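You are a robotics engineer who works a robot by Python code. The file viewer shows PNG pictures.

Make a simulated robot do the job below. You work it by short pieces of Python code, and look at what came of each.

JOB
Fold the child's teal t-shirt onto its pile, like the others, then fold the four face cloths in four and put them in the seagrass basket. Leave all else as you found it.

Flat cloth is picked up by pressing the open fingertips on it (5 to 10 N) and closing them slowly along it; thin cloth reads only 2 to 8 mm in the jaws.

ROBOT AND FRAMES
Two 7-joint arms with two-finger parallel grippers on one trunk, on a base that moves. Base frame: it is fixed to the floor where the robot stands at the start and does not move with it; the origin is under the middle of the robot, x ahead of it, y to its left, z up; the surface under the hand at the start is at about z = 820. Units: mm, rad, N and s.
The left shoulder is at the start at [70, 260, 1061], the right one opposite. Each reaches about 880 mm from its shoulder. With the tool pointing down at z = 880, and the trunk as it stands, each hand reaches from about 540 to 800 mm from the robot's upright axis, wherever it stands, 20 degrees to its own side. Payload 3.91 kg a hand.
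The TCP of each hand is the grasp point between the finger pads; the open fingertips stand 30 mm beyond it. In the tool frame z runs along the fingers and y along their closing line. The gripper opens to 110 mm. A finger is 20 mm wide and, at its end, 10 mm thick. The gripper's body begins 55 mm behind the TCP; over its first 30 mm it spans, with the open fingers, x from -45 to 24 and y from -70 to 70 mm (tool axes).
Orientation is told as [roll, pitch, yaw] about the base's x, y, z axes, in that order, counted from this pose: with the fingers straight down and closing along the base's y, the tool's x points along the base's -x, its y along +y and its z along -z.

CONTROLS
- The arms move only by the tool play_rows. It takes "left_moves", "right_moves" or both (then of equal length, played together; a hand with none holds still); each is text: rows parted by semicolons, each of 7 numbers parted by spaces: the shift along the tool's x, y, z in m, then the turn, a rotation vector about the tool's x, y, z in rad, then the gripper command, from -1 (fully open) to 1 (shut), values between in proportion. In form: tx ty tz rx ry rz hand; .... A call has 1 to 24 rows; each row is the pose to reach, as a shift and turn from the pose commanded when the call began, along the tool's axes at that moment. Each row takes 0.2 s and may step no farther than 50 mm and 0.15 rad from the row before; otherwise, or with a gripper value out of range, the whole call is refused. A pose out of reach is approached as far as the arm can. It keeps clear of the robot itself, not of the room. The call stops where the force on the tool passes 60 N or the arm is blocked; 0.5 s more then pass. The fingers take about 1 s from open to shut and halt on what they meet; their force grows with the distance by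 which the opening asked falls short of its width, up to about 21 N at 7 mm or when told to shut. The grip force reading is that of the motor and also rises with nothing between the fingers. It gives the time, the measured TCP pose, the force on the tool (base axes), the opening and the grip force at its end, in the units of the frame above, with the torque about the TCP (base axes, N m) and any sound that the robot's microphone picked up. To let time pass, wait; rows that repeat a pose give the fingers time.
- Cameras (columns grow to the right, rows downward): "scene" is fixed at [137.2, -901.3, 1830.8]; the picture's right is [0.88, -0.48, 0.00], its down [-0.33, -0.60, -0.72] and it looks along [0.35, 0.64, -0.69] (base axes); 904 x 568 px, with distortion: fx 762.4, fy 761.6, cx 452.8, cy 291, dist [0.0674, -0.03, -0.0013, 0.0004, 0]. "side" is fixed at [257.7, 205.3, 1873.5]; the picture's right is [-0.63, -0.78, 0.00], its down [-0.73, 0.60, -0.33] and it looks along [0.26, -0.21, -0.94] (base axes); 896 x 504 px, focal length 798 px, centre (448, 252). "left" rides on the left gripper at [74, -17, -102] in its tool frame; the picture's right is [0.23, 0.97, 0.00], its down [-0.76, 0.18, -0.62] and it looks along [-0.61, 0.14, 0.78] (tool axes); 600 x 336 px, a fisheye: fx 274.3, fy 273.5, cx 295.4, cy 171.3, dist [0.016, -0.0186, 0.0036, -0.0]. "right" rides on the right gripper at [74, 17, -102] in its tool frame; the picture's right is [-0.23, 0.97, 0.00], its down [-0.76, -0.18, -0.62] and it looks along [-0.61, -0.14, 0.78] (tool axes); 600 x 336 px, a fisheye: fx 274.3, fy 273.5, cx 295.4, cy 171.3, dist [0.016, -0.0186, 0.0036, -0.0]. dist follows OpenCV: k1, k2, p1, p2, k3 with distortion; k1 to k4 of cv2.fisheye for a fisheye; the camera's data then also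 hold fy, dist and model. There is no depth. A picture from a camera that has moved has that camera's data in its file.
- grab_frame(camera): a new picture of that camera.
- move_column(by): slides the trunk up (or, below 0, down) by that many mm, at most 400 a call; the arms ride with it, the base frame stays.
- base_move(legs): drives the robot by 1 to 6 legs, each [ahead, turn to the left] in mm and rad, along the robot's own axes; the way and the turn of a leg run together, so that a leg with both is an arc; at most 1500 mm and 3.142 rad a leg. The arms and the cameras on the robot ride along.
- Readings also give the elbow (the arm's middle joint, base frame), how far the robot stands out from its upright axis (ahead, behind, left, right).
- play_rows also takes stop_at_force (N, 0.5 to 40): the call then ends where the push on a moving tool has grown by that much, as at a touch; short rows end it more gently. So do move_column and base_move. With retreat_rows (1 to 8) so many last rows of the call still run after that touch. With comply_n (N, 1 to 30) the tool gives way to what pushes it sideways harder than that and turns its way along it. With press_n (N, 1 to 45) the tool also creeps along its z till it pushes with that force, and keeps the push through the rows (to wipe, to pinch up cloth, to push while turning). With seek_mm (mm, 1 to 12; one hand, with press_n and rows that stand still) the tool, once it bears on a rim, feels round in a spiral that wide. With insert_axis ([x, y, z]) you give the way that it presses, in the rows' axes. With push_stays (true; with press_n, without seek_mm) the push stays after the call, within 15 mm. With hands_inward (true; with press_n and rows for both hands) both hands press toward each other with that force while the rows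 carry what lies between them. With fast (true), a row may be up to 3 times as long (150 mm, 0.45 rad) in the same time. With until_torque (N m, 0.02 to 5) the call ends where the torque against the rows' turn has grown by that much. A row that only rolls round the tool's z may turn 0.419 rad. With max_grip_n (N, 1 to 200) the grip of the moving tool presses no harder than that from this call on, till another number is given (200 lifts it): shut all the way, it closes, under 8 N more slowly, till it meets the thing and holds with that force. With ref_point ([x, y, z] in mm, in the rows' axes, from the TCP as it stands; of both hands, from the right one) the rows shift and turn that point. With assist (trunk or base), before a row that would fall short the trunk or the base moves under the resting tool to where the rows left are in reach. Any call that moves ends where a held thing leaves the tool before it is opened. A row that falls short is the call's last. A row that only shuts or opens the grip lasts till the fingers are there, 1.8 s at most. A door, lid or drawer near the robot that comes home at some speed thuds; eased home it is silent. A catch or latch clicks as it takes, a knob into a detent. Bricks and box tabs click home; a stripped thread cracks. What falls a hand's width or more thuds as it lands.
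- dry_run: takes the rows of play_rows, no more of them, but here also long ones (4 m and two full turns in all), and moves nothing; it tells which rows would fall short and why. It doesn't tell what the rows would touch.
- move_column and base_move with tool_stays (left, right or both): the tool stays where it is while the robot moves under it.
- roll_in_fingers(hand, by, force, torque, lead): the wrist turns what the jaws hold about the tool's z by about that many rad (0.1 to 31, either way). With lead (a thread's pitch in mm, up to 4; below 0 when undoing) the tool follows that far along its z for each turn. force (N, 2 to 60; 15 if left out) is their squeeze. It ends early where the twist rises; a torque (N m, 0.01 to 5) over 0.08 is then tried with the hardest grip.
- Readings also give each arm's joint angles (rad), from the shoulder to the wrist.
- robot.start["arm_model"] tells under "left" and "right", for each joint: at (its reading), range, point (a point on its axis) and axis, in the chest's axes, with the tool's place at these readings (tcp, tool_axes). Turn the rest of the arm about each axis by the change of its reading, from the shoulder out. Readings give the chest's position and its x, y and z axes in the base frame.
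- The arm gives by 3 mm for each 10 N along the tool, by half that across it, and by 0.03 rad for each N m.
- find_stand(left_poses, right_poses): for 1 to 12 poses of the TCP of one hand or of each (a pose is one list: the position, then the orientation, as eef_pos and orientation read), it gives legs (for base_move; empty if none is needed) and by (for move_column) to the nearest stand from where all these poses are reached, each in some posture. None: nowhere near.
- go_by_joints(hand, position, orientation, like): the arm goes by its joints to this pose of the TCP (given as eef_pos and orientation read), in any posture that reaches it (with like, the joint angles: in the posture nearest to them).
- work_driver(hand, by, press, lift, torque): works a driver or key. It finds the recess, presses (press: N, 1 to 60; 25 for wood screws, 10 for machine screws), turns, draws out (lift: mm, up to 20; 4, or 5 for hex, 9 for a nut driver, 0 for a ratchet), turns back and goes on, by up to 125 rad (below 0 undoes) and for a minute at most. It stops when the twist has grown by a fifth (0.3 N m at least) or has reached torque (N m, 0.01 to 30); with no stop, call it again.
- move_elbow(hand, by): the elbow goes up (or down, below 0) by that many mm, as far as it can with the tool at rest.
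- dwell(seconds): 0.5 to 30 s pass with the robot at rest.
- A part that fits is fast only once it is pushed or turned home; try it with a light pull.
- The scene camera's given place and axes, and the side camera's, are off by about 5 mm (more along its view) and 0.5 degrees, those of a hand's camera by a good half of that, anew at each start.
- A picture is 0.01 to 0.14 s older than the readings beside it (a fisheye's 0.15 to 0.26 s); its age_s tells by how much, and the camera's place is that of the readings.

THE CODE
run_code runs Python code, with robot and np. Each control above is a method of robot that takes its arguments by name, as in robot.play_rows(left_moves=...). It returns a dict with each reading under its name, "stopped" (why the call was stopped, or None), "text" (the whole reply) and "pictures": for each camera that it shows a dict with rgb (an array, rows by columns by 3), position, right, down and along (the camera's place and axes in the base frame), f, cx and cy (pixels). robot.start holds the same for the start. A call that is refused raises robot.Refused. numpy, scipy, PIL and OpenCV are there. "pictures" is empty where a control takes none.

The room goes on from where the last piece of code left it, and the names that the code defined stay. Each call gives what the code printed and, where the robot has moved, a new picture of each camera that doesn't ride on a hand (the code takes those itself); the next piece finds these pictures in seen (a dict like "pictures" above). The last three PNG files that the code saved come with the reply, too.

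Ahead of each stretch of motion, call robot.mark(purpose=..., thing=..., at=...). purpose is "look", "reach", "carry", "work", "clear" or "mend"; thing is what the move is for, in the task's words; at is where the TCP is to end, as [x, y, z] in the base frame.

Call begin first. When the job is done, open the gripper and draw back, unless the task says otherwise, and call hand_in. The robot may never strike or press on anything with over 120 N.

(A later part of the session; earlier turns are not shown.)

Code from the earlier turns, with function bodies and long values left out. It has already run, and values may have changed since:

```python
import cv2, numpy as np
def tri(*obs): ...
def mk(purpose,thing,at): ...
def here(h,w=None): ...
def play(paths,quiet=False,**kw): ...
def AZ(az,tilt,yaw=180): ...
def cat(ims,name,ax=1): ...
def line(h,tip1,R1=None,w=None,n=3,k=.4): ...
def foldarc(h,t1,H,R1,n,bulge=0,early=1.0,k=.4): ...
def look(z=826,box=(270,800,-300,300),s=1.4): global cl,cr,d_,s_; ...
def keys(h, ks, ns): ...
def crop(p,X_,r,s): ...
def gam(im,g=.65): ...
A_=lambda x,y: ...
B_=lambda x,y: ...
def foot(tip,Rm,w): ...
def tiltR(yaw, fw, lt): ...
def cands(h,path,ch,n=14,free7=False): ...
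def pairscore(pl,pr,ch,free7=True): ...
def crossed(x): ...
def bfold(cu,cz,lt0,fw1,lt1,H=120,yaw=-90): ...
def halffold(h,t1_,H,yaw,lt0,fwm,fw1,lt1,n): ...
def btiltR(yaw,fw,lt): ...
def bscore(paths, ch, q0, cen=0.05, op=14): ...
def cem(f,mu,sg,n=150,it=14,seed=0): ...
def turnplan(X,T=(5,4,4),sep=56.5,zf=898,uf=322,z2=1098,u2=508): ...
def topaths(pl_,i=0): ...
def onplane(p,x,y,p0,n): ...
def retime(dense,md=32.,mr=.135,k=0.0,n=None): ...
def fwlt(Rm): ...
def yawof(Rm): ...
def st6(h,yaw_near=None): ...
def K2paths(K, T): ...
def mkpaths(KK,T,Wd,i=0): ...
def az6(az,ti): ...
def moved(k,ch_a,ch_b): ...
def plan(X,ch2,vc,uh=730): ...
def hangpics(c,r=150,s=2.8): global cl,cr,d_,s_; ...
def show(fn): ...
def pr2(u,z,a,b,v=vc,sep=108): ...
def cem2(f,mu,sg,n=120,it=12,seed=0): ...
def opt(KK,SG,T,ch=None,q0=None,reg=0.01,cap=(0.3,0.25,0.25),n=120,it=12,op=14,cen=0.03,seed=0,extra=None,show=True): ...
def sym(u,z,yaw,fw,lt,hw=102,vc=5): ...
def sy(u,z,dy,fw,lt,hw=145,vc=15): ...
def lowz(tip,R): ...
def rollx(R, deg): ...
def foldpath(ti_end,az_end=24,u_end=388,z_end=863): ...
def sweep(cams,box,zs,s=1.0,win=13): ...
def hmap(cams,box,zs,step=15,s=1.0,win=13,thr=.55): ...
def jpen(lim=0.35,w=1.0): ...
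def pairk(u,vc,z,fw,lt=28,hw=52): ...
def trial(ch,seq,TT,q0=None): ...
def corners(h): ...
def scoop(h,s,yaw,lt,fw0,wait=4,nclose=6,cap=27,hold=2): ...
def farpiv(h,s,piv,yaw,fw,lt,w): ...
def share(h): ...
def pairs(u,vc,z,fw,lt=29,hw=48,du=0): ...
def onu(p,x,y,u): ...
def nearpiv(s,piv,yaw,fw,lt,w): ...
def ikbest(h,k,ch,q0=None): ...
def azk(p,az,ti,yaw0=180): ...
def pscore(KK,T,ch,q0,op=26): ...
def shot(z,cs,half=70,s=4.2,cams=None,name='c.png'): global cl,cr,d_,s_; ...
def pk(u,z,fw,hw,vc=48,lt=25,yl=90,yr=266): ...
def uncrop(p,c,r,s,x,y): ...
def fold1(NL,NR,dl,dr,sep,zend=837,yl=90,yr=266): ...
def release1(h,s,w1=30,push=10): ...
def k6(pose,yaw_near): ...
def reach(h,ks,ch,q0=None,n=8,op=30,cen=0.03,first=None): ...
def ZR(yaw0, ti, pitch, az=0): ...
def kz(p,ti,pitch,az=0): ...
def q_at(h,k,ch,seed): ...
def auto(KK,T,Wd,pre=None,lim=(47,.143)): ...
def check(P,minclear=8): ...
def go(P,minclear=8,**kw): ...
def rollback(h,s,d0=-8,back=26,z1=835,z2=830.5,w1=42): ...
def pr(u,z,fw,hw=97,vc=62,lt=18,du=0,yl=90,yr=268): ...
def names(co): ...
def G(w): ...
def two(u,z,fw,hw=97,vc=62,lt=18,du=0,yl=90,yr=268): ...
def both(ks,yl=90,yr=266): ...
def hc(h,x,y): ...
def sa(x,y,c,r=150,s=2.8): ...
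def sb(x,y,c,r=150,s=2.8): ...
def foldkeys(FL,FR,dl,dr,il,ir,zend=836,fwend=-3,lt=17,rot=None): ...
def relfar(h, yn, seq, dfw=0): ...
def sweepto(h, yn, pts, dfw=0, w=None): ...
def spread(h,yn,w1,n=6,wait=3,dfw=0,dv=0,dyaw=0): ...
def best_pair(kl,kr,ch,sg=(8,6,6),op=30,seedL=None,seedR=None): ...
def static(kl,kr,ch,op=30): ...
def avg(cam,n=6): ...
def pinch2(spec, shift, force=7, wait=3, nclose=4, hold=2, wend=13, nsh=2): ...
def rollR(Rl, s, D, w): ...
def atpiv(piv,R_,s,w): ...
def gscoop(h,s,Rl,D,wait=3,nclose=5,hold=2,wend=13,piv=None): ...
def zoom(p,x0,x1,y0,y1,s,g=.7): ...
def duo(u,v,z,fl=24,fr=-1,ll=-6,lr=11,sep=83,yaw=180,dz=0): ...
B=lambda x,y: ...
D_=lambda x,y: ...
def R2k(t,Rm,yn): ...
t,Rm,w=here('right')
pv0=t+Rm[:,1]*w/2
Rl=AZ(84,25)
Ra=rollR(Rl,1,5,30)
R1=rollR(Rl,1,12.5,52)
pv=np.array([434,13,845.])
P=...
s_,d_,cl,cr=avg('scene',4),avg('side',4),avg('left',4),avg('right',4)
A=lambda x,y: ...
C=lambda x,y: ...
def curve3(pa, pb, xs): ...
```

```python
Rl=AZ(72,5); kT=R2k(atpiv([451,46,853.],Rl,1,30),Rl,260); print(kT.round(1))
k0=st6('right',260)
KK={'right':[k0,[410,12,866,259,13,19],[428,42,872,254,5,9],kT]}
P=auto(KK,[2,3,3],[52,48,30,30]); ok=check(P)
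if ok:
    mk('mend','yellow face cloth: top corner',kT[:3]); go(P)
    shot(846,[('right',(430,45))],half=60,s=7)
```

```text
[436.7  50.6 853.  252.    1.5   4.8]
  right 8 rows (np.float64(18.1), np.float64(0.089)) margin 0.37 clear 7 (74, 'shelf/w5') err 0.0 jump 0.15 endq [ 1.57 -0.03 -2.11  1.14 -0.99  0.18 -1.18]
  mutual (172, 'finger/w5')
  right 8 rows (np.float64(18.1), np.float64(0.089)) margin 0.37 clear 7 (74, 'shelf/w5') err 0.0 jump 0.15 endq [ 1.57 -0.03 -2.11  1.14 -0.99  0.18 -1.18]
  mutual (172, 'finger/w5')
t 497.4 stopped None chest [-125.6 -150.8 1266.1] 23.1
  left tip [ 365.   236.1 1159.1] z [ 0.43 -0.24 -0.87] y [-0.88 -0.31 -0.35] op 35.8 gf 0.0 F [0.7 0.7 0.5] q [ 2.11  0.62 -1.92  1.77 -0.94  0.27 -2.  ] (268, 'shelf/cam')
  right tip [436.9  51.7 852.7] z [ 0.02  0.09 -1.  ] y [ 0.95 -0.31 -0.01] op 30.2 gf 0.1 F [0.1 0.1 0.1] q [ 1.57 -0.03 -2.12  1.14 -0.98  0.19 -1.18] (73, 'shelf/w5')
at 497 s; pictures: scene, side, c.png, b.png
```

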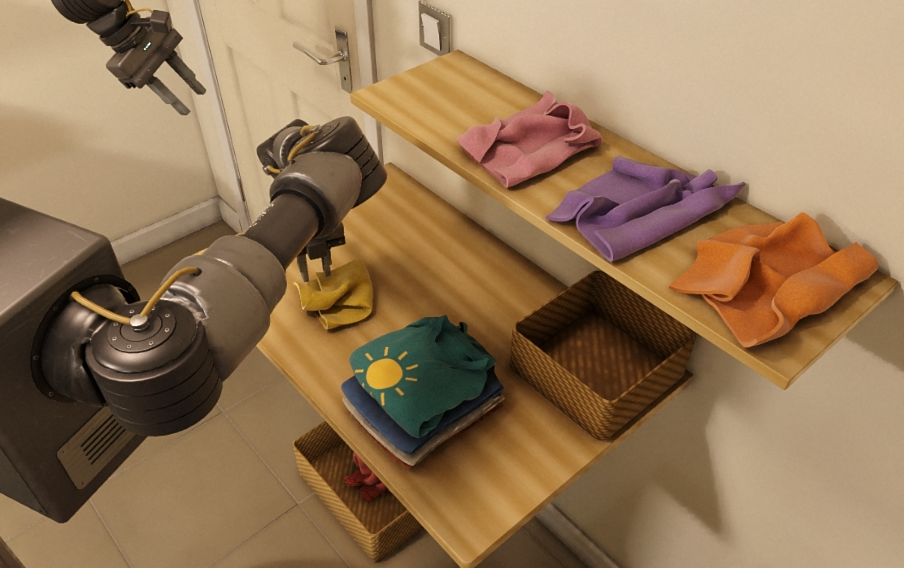

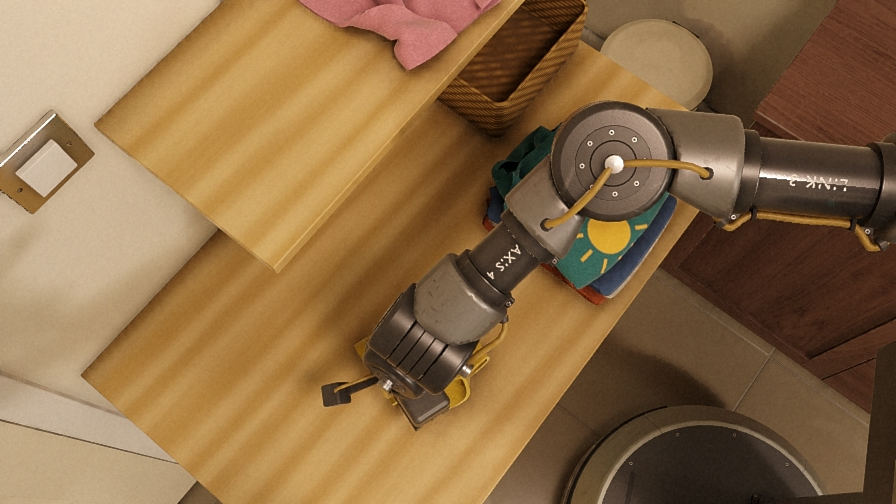

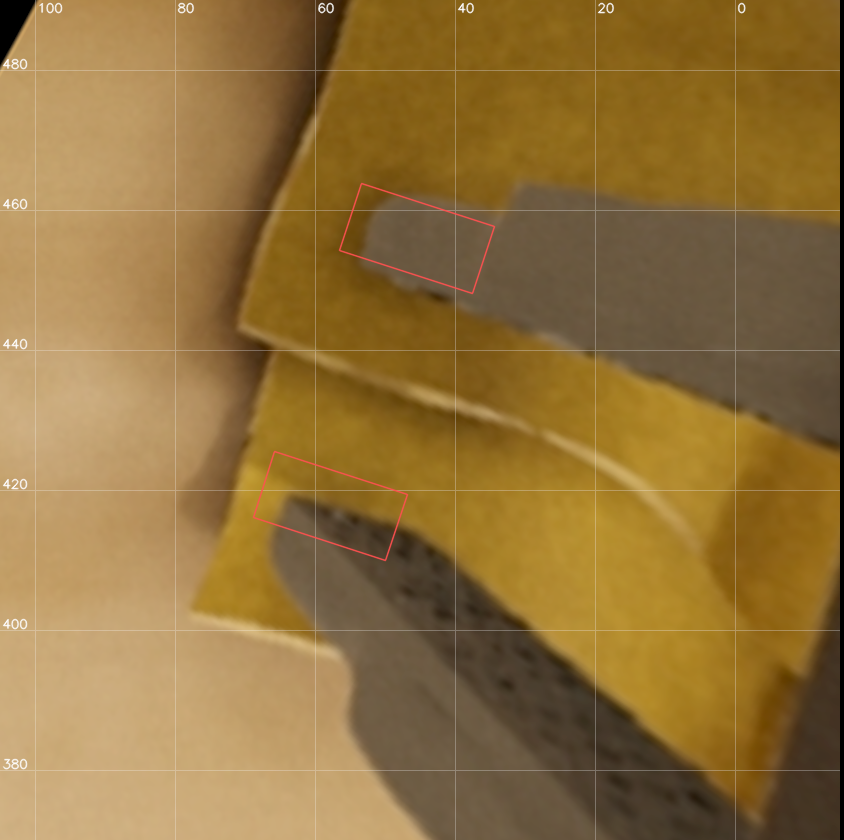

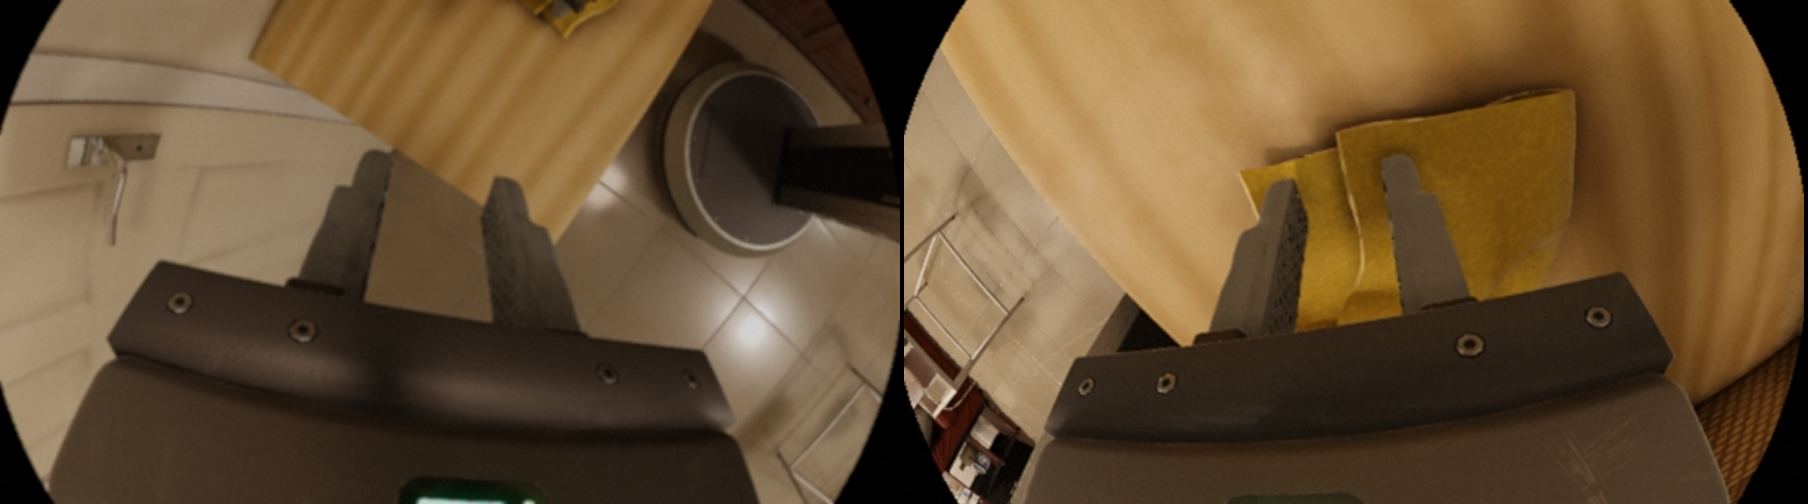

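```python
t,Rm,w=here('right'); R1=rollR(Rl,1,-1,28); pv=np.array([453,48,837.5])
go({'right':[(atpiv(pv+[0,0,6],R1,1,28),R1,28),(atpiv(pv,R1,1,28),R1,28)]})
shot(842,[('right',(430,45))],half=60,s=7)
```

```text
right 2 rows (np.float64(9.5), np.float64(0.019)) margin 0.36 clear 0 (68, 'shelf/w5') err 0.0 jump 0.05 endq [ 1.54 -0.04 -2.13  1.08 -0.96  0.22 -1.22]
  mutual (177, 'finger/w5')
t 498.1 stopped None chest [-125.7 -151.  1266.1] 23.1
  left tip [ 365.   236.  1159.1] z [ 0.43 -0.24 -0.87] y [-0.88 -0.31 -0.35] op 35.8 gf 0.1 F [0.6 1.  0.3] q [ 2.11  0.62 -1.92  1.77 -0.94  0.27 -2.  ] (268, 'shelf/cam')
  right tip [440.1  51.7 838.1] z [ 0.    0.09 -1.  ] y [ 0.95 -0.31 -0.03] op 27.0 gf 0.0 F [0.4 0.2 1.1] q [ 1.54 -0.04 -2.13  1.09 -0.96  0.22 -1.22] (68, 'shelf/w5')
at 498 s; pictures: scene, side, c.png, b.png
```

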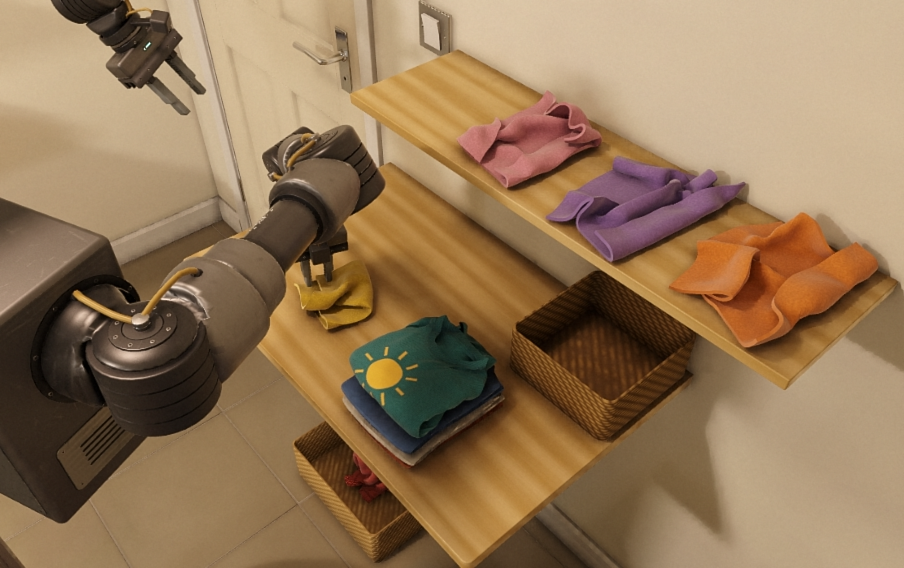

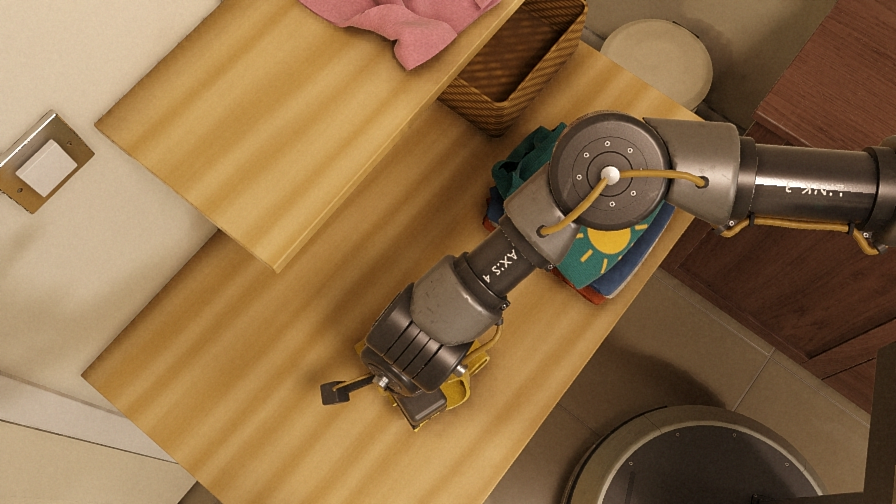

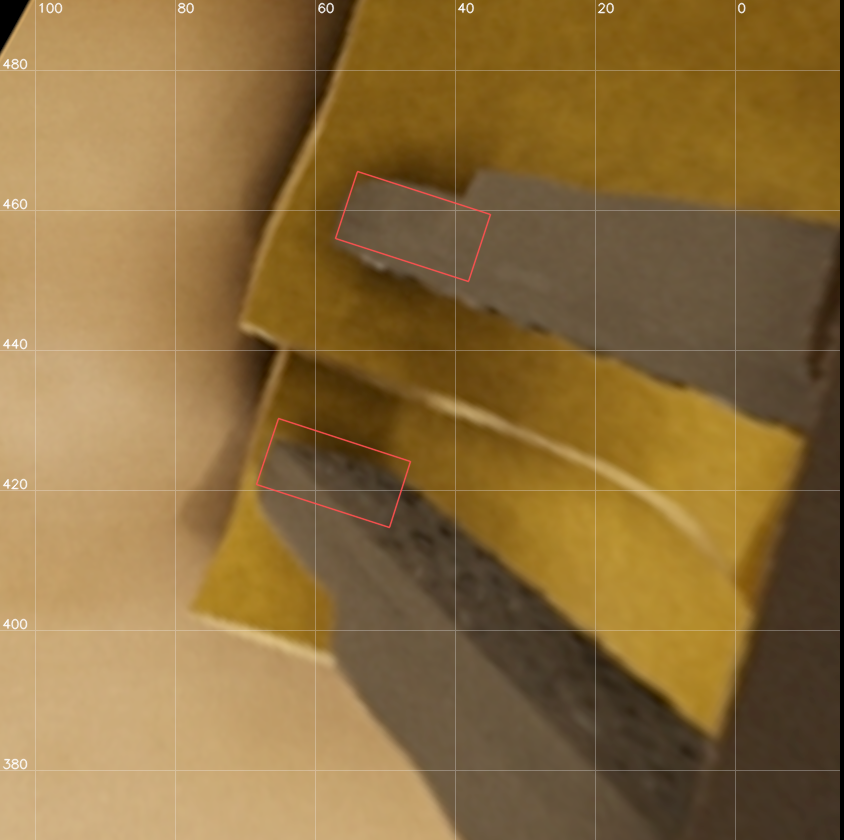

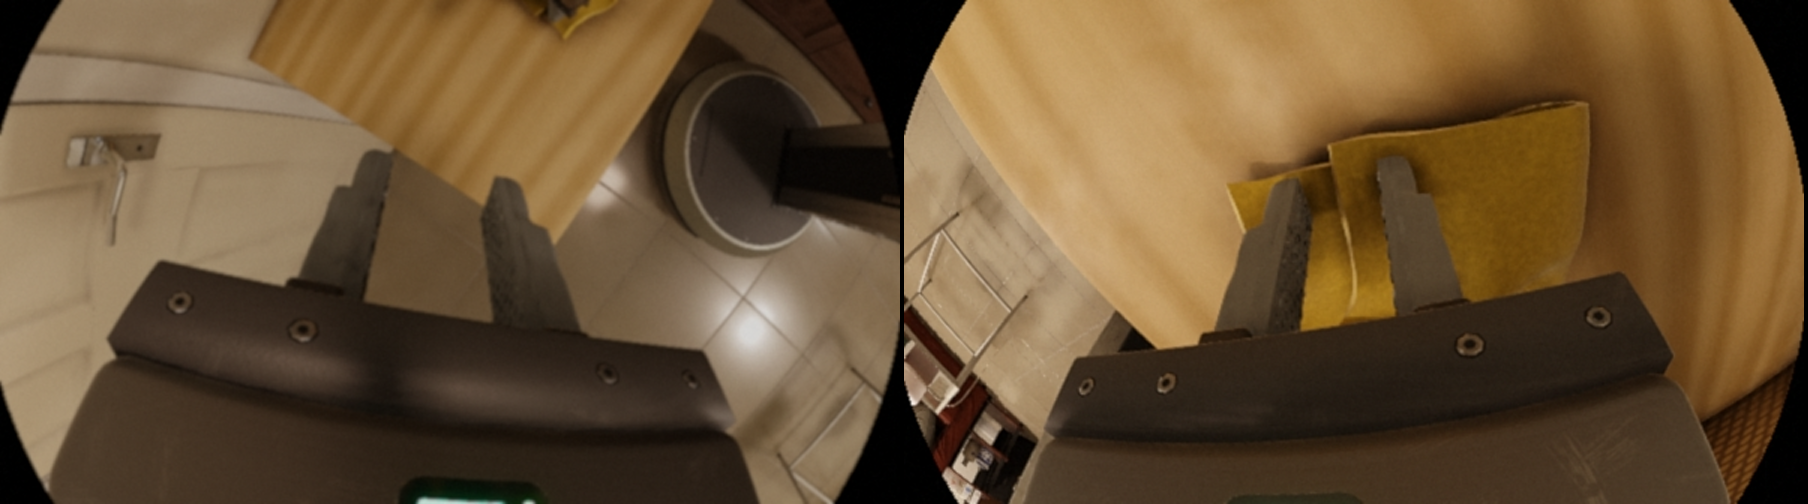

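```python
pv=np.array([453,48,835.]); p=gscoop('right',1,Rl,-0.5,wait=1,nclose=4,hold=2,wend=10,piv=pv)
mk('mend','yellow face cloth: grip the top corner',[451,49,835]); play({'right':p})
shot(842,[('right',(430,45))],half=60,s=7)
```

```text
t 500.0 stopped None chest [-126.3 -151.1 1266.1] 23.1
  left tip [ 364.4  235.8 1159.4] z [ 0.43 -0.24 -0.87] y [-0.88 -0.31 -0.35] op 35.8 gf 0.2 F [0.4 0.6 0.3] q [ 2.11  0.62 -1.92  1.77 -0.94  0.27 -2.  ] (269, 'shelf/cam')
  right tip [449.   49.8 836.3] z [ 0.    0.09 -1.  ] y [ 0.95 -0.31 -0.02] op 3.4 gf 8.5 F [-0.6  0.1  3.2] q [ 1.53 -0.04 -2.14  1.04 -0.95  0.24 -1.24] (62, 'shelf/w5')
at 500 s; pictures: scene, side, c.png, b.png
```

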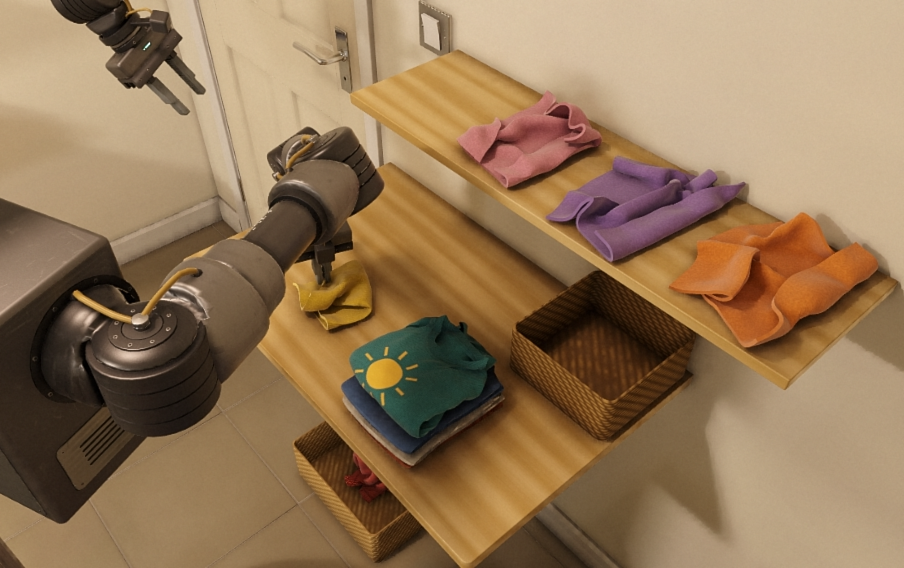

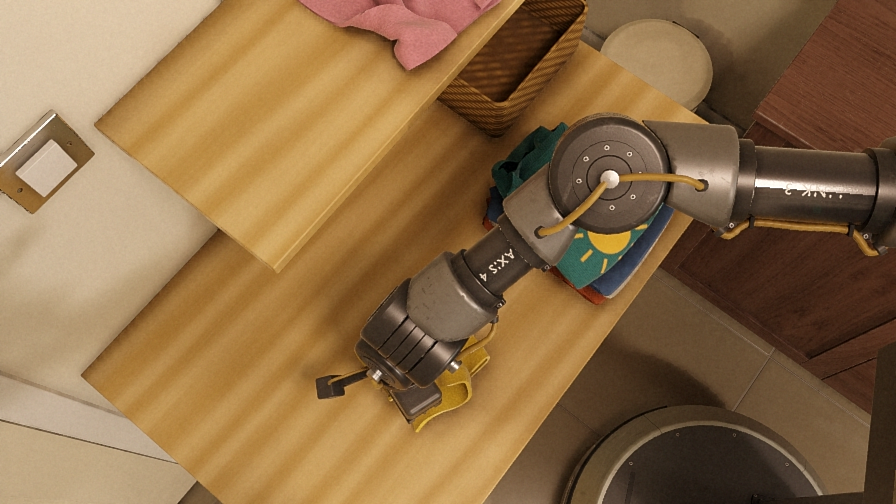

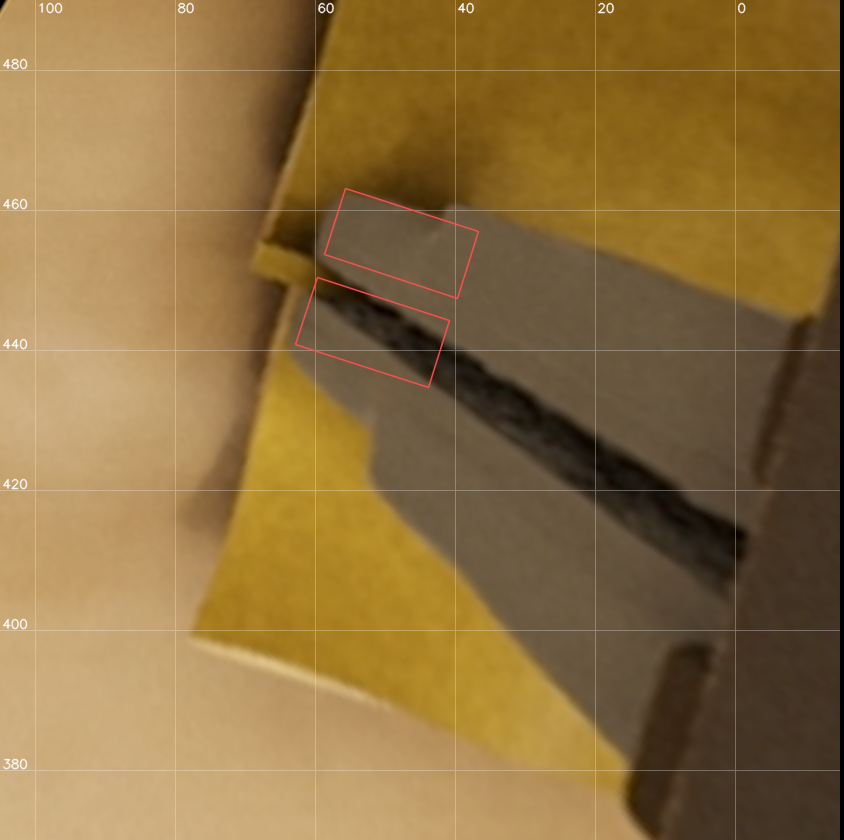

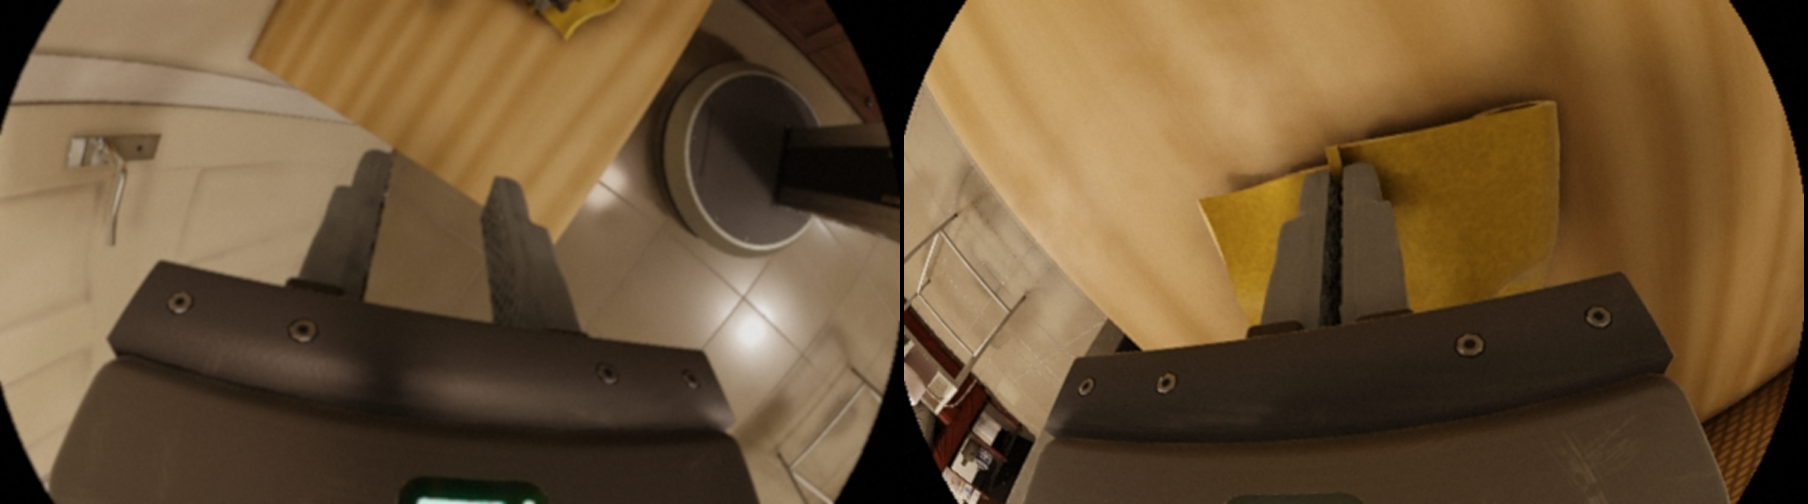

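```python
kR=st6('right',252); kL=st6('left',100)
KK={'right':[kR,[456,40,875,232,3,5],[468,-5,918,190,7,5],[458,-55,935,150,8,6]],
    'left':[kL,[370,215,1085,97,23,-15],[380,160,975,86,16,-16],[388,95,890,76,9,-17]]}
P=auto(KK,[3,5,5],{'right':[0]*4,'left':[36,34,30,28]}); ok=check(P)
if ok:
    mk('mend','yellow face cloth: open it from its top corner',[458,-55,935]); go(P)
    look(836,(300,560,-130,130),3.3)
```

```text
right 15 rows (np.float64(14.8), np.float64(0.124)) margin 0.21 clear 4 (57, 'shelf/w5') err 0.0 jump 0.13 endq [ 1.63  0.35 -1.81  1.63 -1.26 -0.11  0.63]
  left 15 rows (np.float64(27.2), np.float64(0.053)) margin 0.48 clear 14 (120, 'counter/finger') err 0.0 jump 0.05 endq [ 1.64  0.18 -2.09  1.45 -0.75  0.19 -2.45]
  mutual (61, 'cam/body')
  right 15 rows (np.float64(14.8), np.float64(0.124)) margin 0.21 clear 4 (57, 'shelf/w5') err 0.0 jump 0.13 endq [ 1.63  0.35 -1.81  1.63 -1.26 -0.11  0.63]
  left 15 rows (np.float64(27.2), np.float64(0.053)) margin 0.48 clear 14 (120, 'counter/finger') err 0.0 jump 0.05 endq [ 1.64  0.18 -2.09  1.45 -0.75  0.19 -2.45]
  mutual (61, 'cam/body')
t 503.8 stopped None chest [-125.9 -151.  1265.7] 23.1
  left tip [387.   94.9 889.3] z [ 0.15 -0.29 -0.95] y [-0.95  0.21 -0.21] op 29.8 gf 0.1 F [0.4 0.7 0.7] q [ 1.65  0.18 -2.11  1.45 -0.73  0.19 -2.44] (121, 'counter/finger')
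  right tip [457.9 -55.2 933.7] z [ 0.14  0.1  -0.99] y [-0.49 -0.86 -0.16] op 3.1 gf 7.2 F [ 0.   0.  -0.3] q [ 1.65  0.35 -1.86  1.64 -1.22 -0.09  0.64] (74, 'shelf/w5')
at 504 s; pictures: scene, side, a.png, b.png
```

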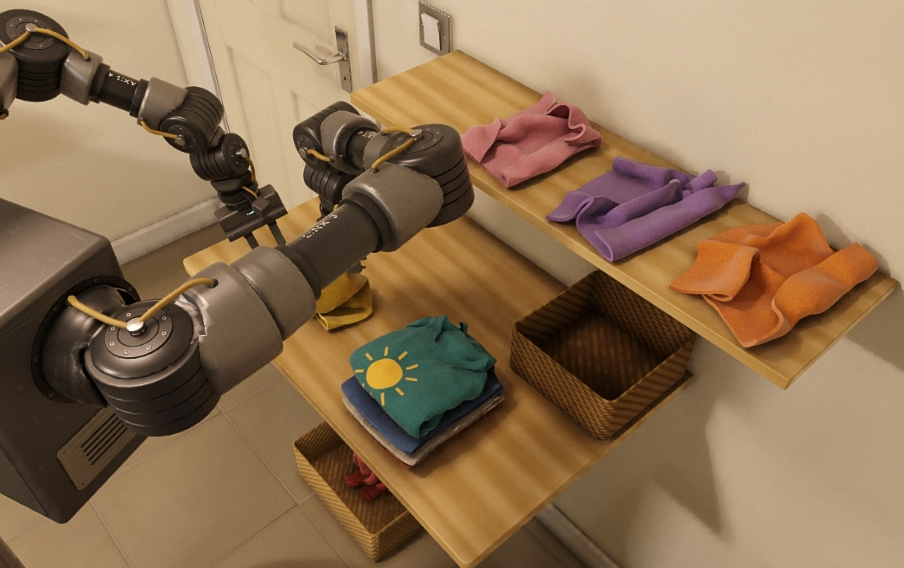

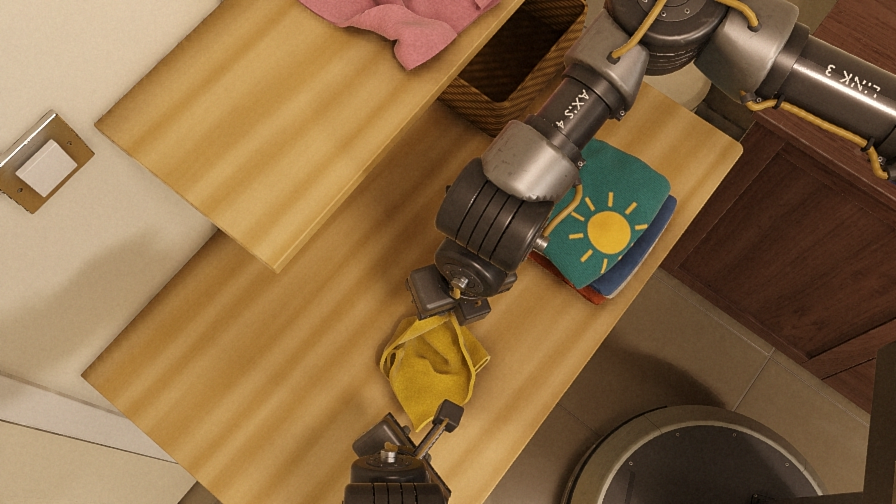

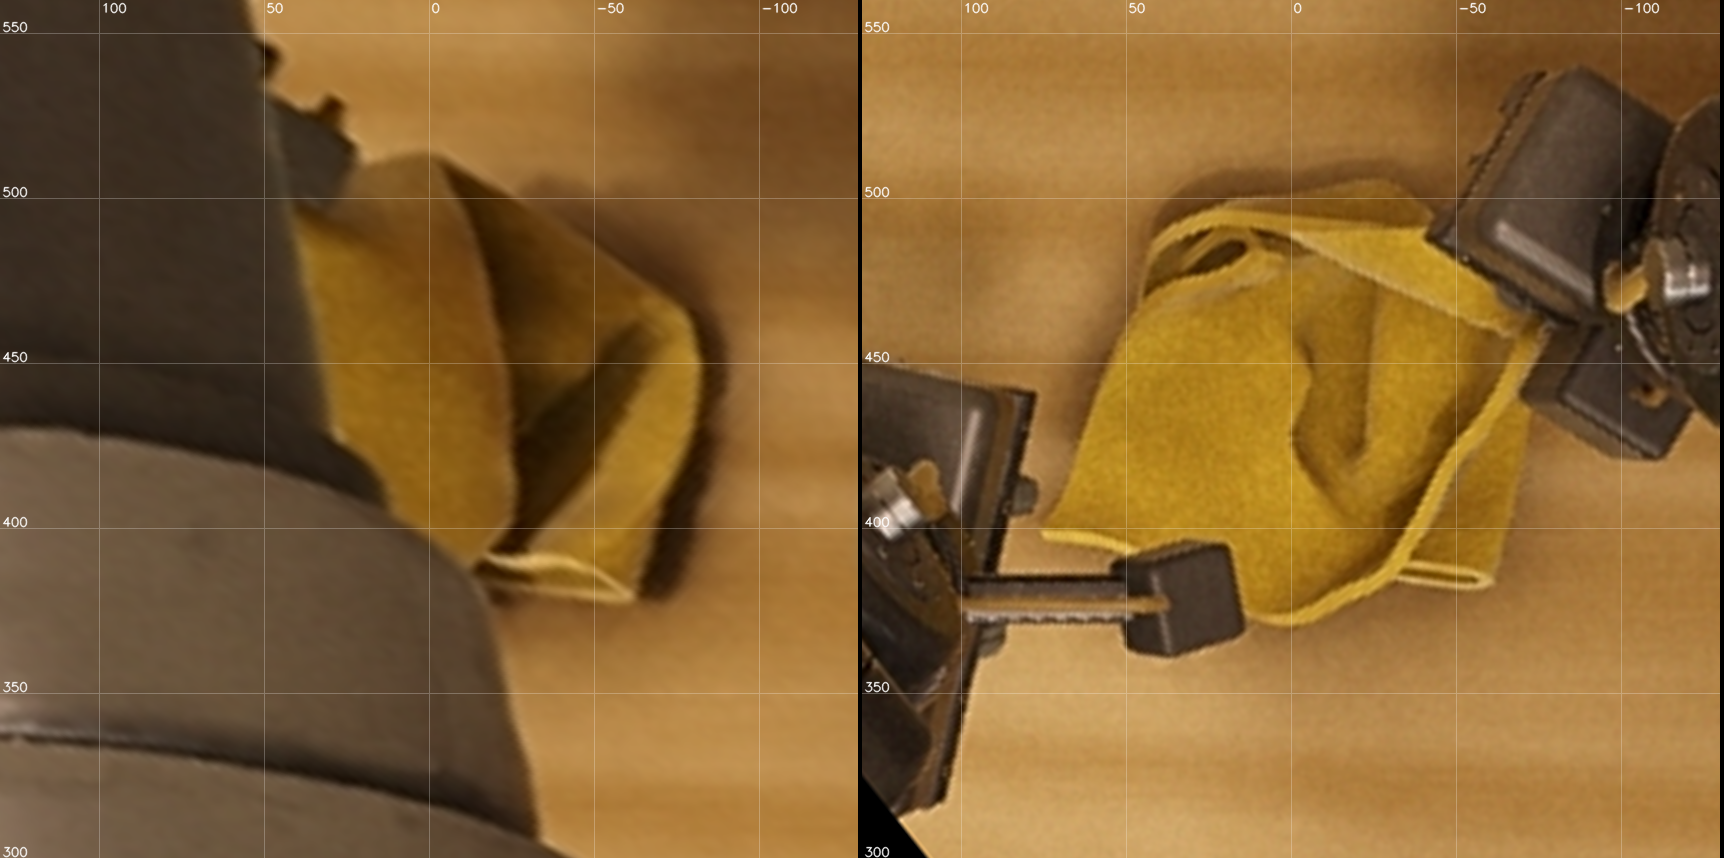

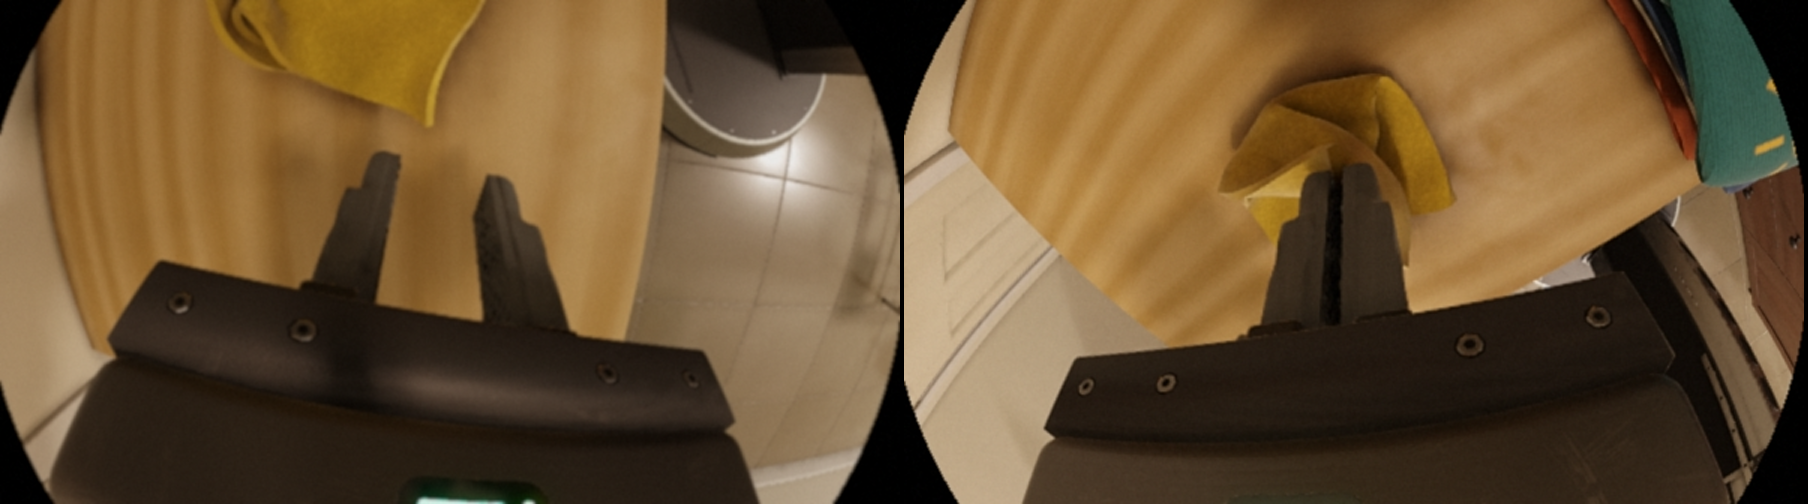

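```python
Rl=AZ(-105,12); print(Rl[:,0].round(2),Rl[:,1].round(2),Rl[:,2].round(2))
R1=rollR(Rl,-1,-2,30); kS=R2k(atpiv([411,55,842.],R1,-1,30),R1,80); print(kS.round(1))
KK={'left':[st6('left',80),[393,68,868,75,2,-14],kS]}
P=auto(KK,[3,3],[30,30,30]); mk('mend','yellow face cloth: second corner',kS[:3]); go(P)
shot(838,[('left',(400,55))],half=60,s=7)
```

```text
[-0.25 -0.94  0.21] [-0.97  0.26 -0.  ] [-0.05 -0.2  -0.98]
[396.6  59.  842.8  74.7  -6.1 -10.8]
  left 6 rows (np.float64(13.8), np.float64(0.052)) margin 0.23 clear 5 (79, 'counter/finger') err 0.0 jump 0.12 endq [ 1.55 -0.17 -2.25  0.94 -0.9   0.57 -2.54]
  mutual (15, 'cam/body')
t 505.7 stopped None chest [-126.  -151.  1265.8] 23.1
  left tip [396.7  59.4 843. ] z [-0.1  -0.18 -0.98] y [-0.96  0.27  0.05] op 29.8 gf 0.1 F [0.7 1.1 0.6] q [ 1.56 -0.18 -2.27  0.95 -0.88  0.57 -2.53] (79, 'counter/finger')
  right tip [458.  -55.3 933.6] z [ 0.14  0.1  -0.99] y [-0.49 -0.86 -0.16] op 3.1 gf 7.6 F [0.  0.2 0.1] q [ 1.65  0.35 -1.86  1.64 -1.22 -0.09  0.64] (74, 'shelf/w5')
at 506 s; pictures: scene, side, c.png, b.png
```

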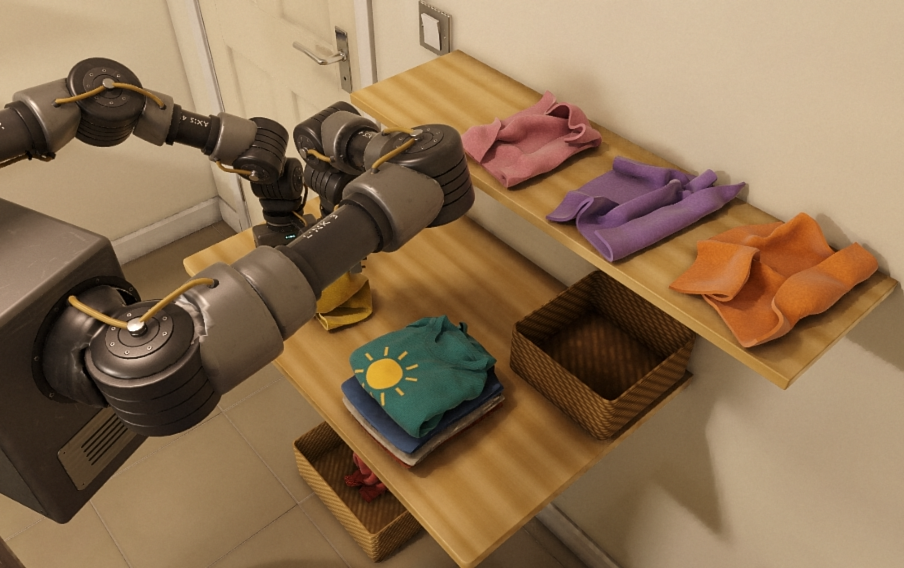

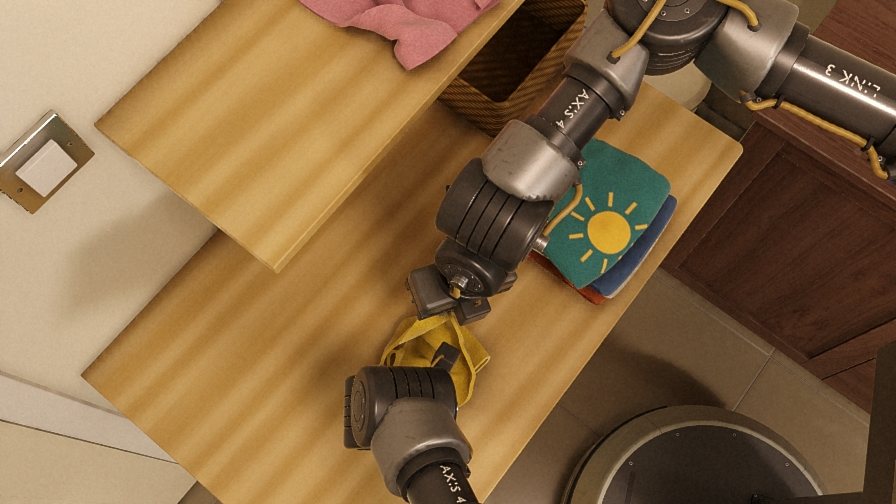

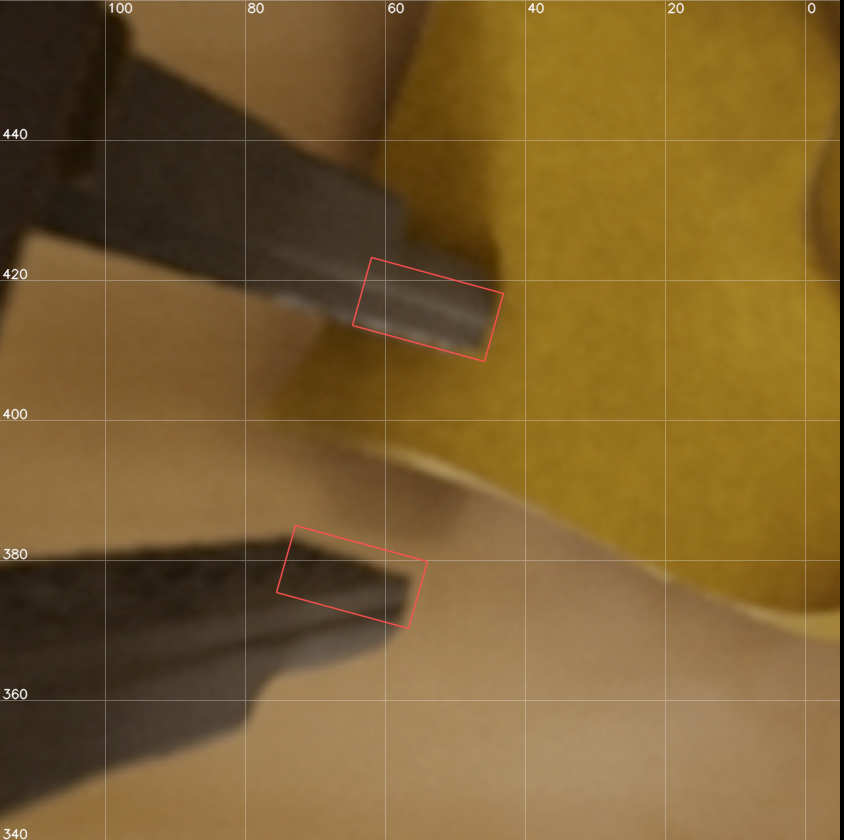

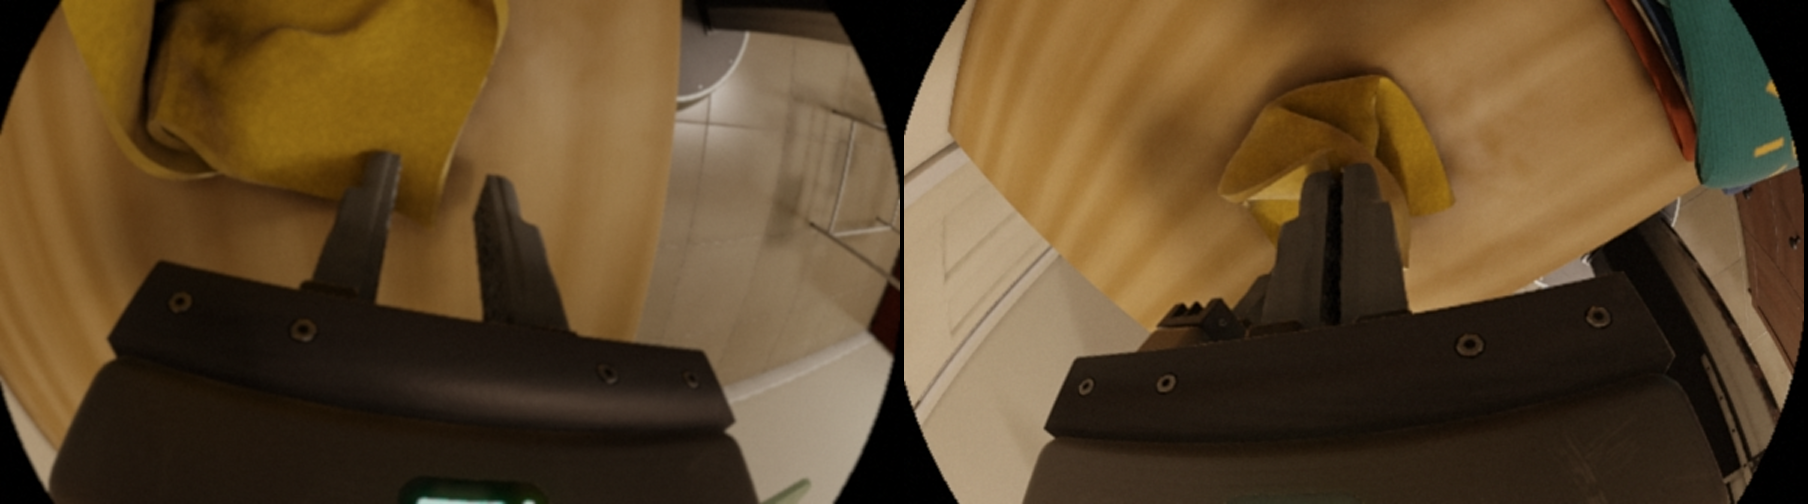

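```python
R1=rollR(Rl,-1,-0.5,29); pv=np.array([412,50,834.])
go({'left':[(atpiv(pv+[0,1,4],R1,-1,29),R1,29),(atpiv(pv,R1,-1,29),R1,29)]},minclear=8) if check({'left':[(atpiv(pv+[0,1,4],R1,-1,29),R1,29),(atpiv(pv,R1,-1,29),R1,29)]}) else print('no')
shot(834,[('left',(400,55))],half=60,s=7)
```

```text
left 2 rows (np.float64(6.3), np.float64(0.04)) margin 0.25 clear 1 (71, 'counter/finger') err 0.0 jump 0.07 endq [ 1.54 -0.15 -2.23  0.99 -0.86  0.5  -2.51]
  mutual (20, 'cam/body')
  left 2 rows (np.float64(6.3), np.float64(0.04)) margin 0.25 clear 1 (71, 'counter/finger') err 0.0 jump 0.07 endq [ 1.54 -0.15 -2.23  0.99 -0.86  0.5  -2.51]
  mutual (20, 'cam/body')
t 506.6 stopped None chest [-125.4 -151.8 1265.8] 23.1
  left tip [397.7  53.3 834.2] z [-0.07 -0.2  -0.98] y [-0.97  0.26  0.02] op 29.8 gf 0.0 F [0.4 0.9 0.6] q [ 1.54 -0.15 -2.24  0.99 -0.86  0.5  -2.51] (72, 'counter/finger')
  right tip [458.3 -56.  933.4] z [ 0.14  0.1  -0.99] y [-0.49 -0.86 -0.16] op 3.1 gf 7.0 F [ 0.2 -0.  -0.1] q [ 1.65  0.35 -1.86  1.64 -1.22 -0.09  0.64] (74, 'shelf/w5')
at 507 s; pictures: scene, side, c.png, b.png
```

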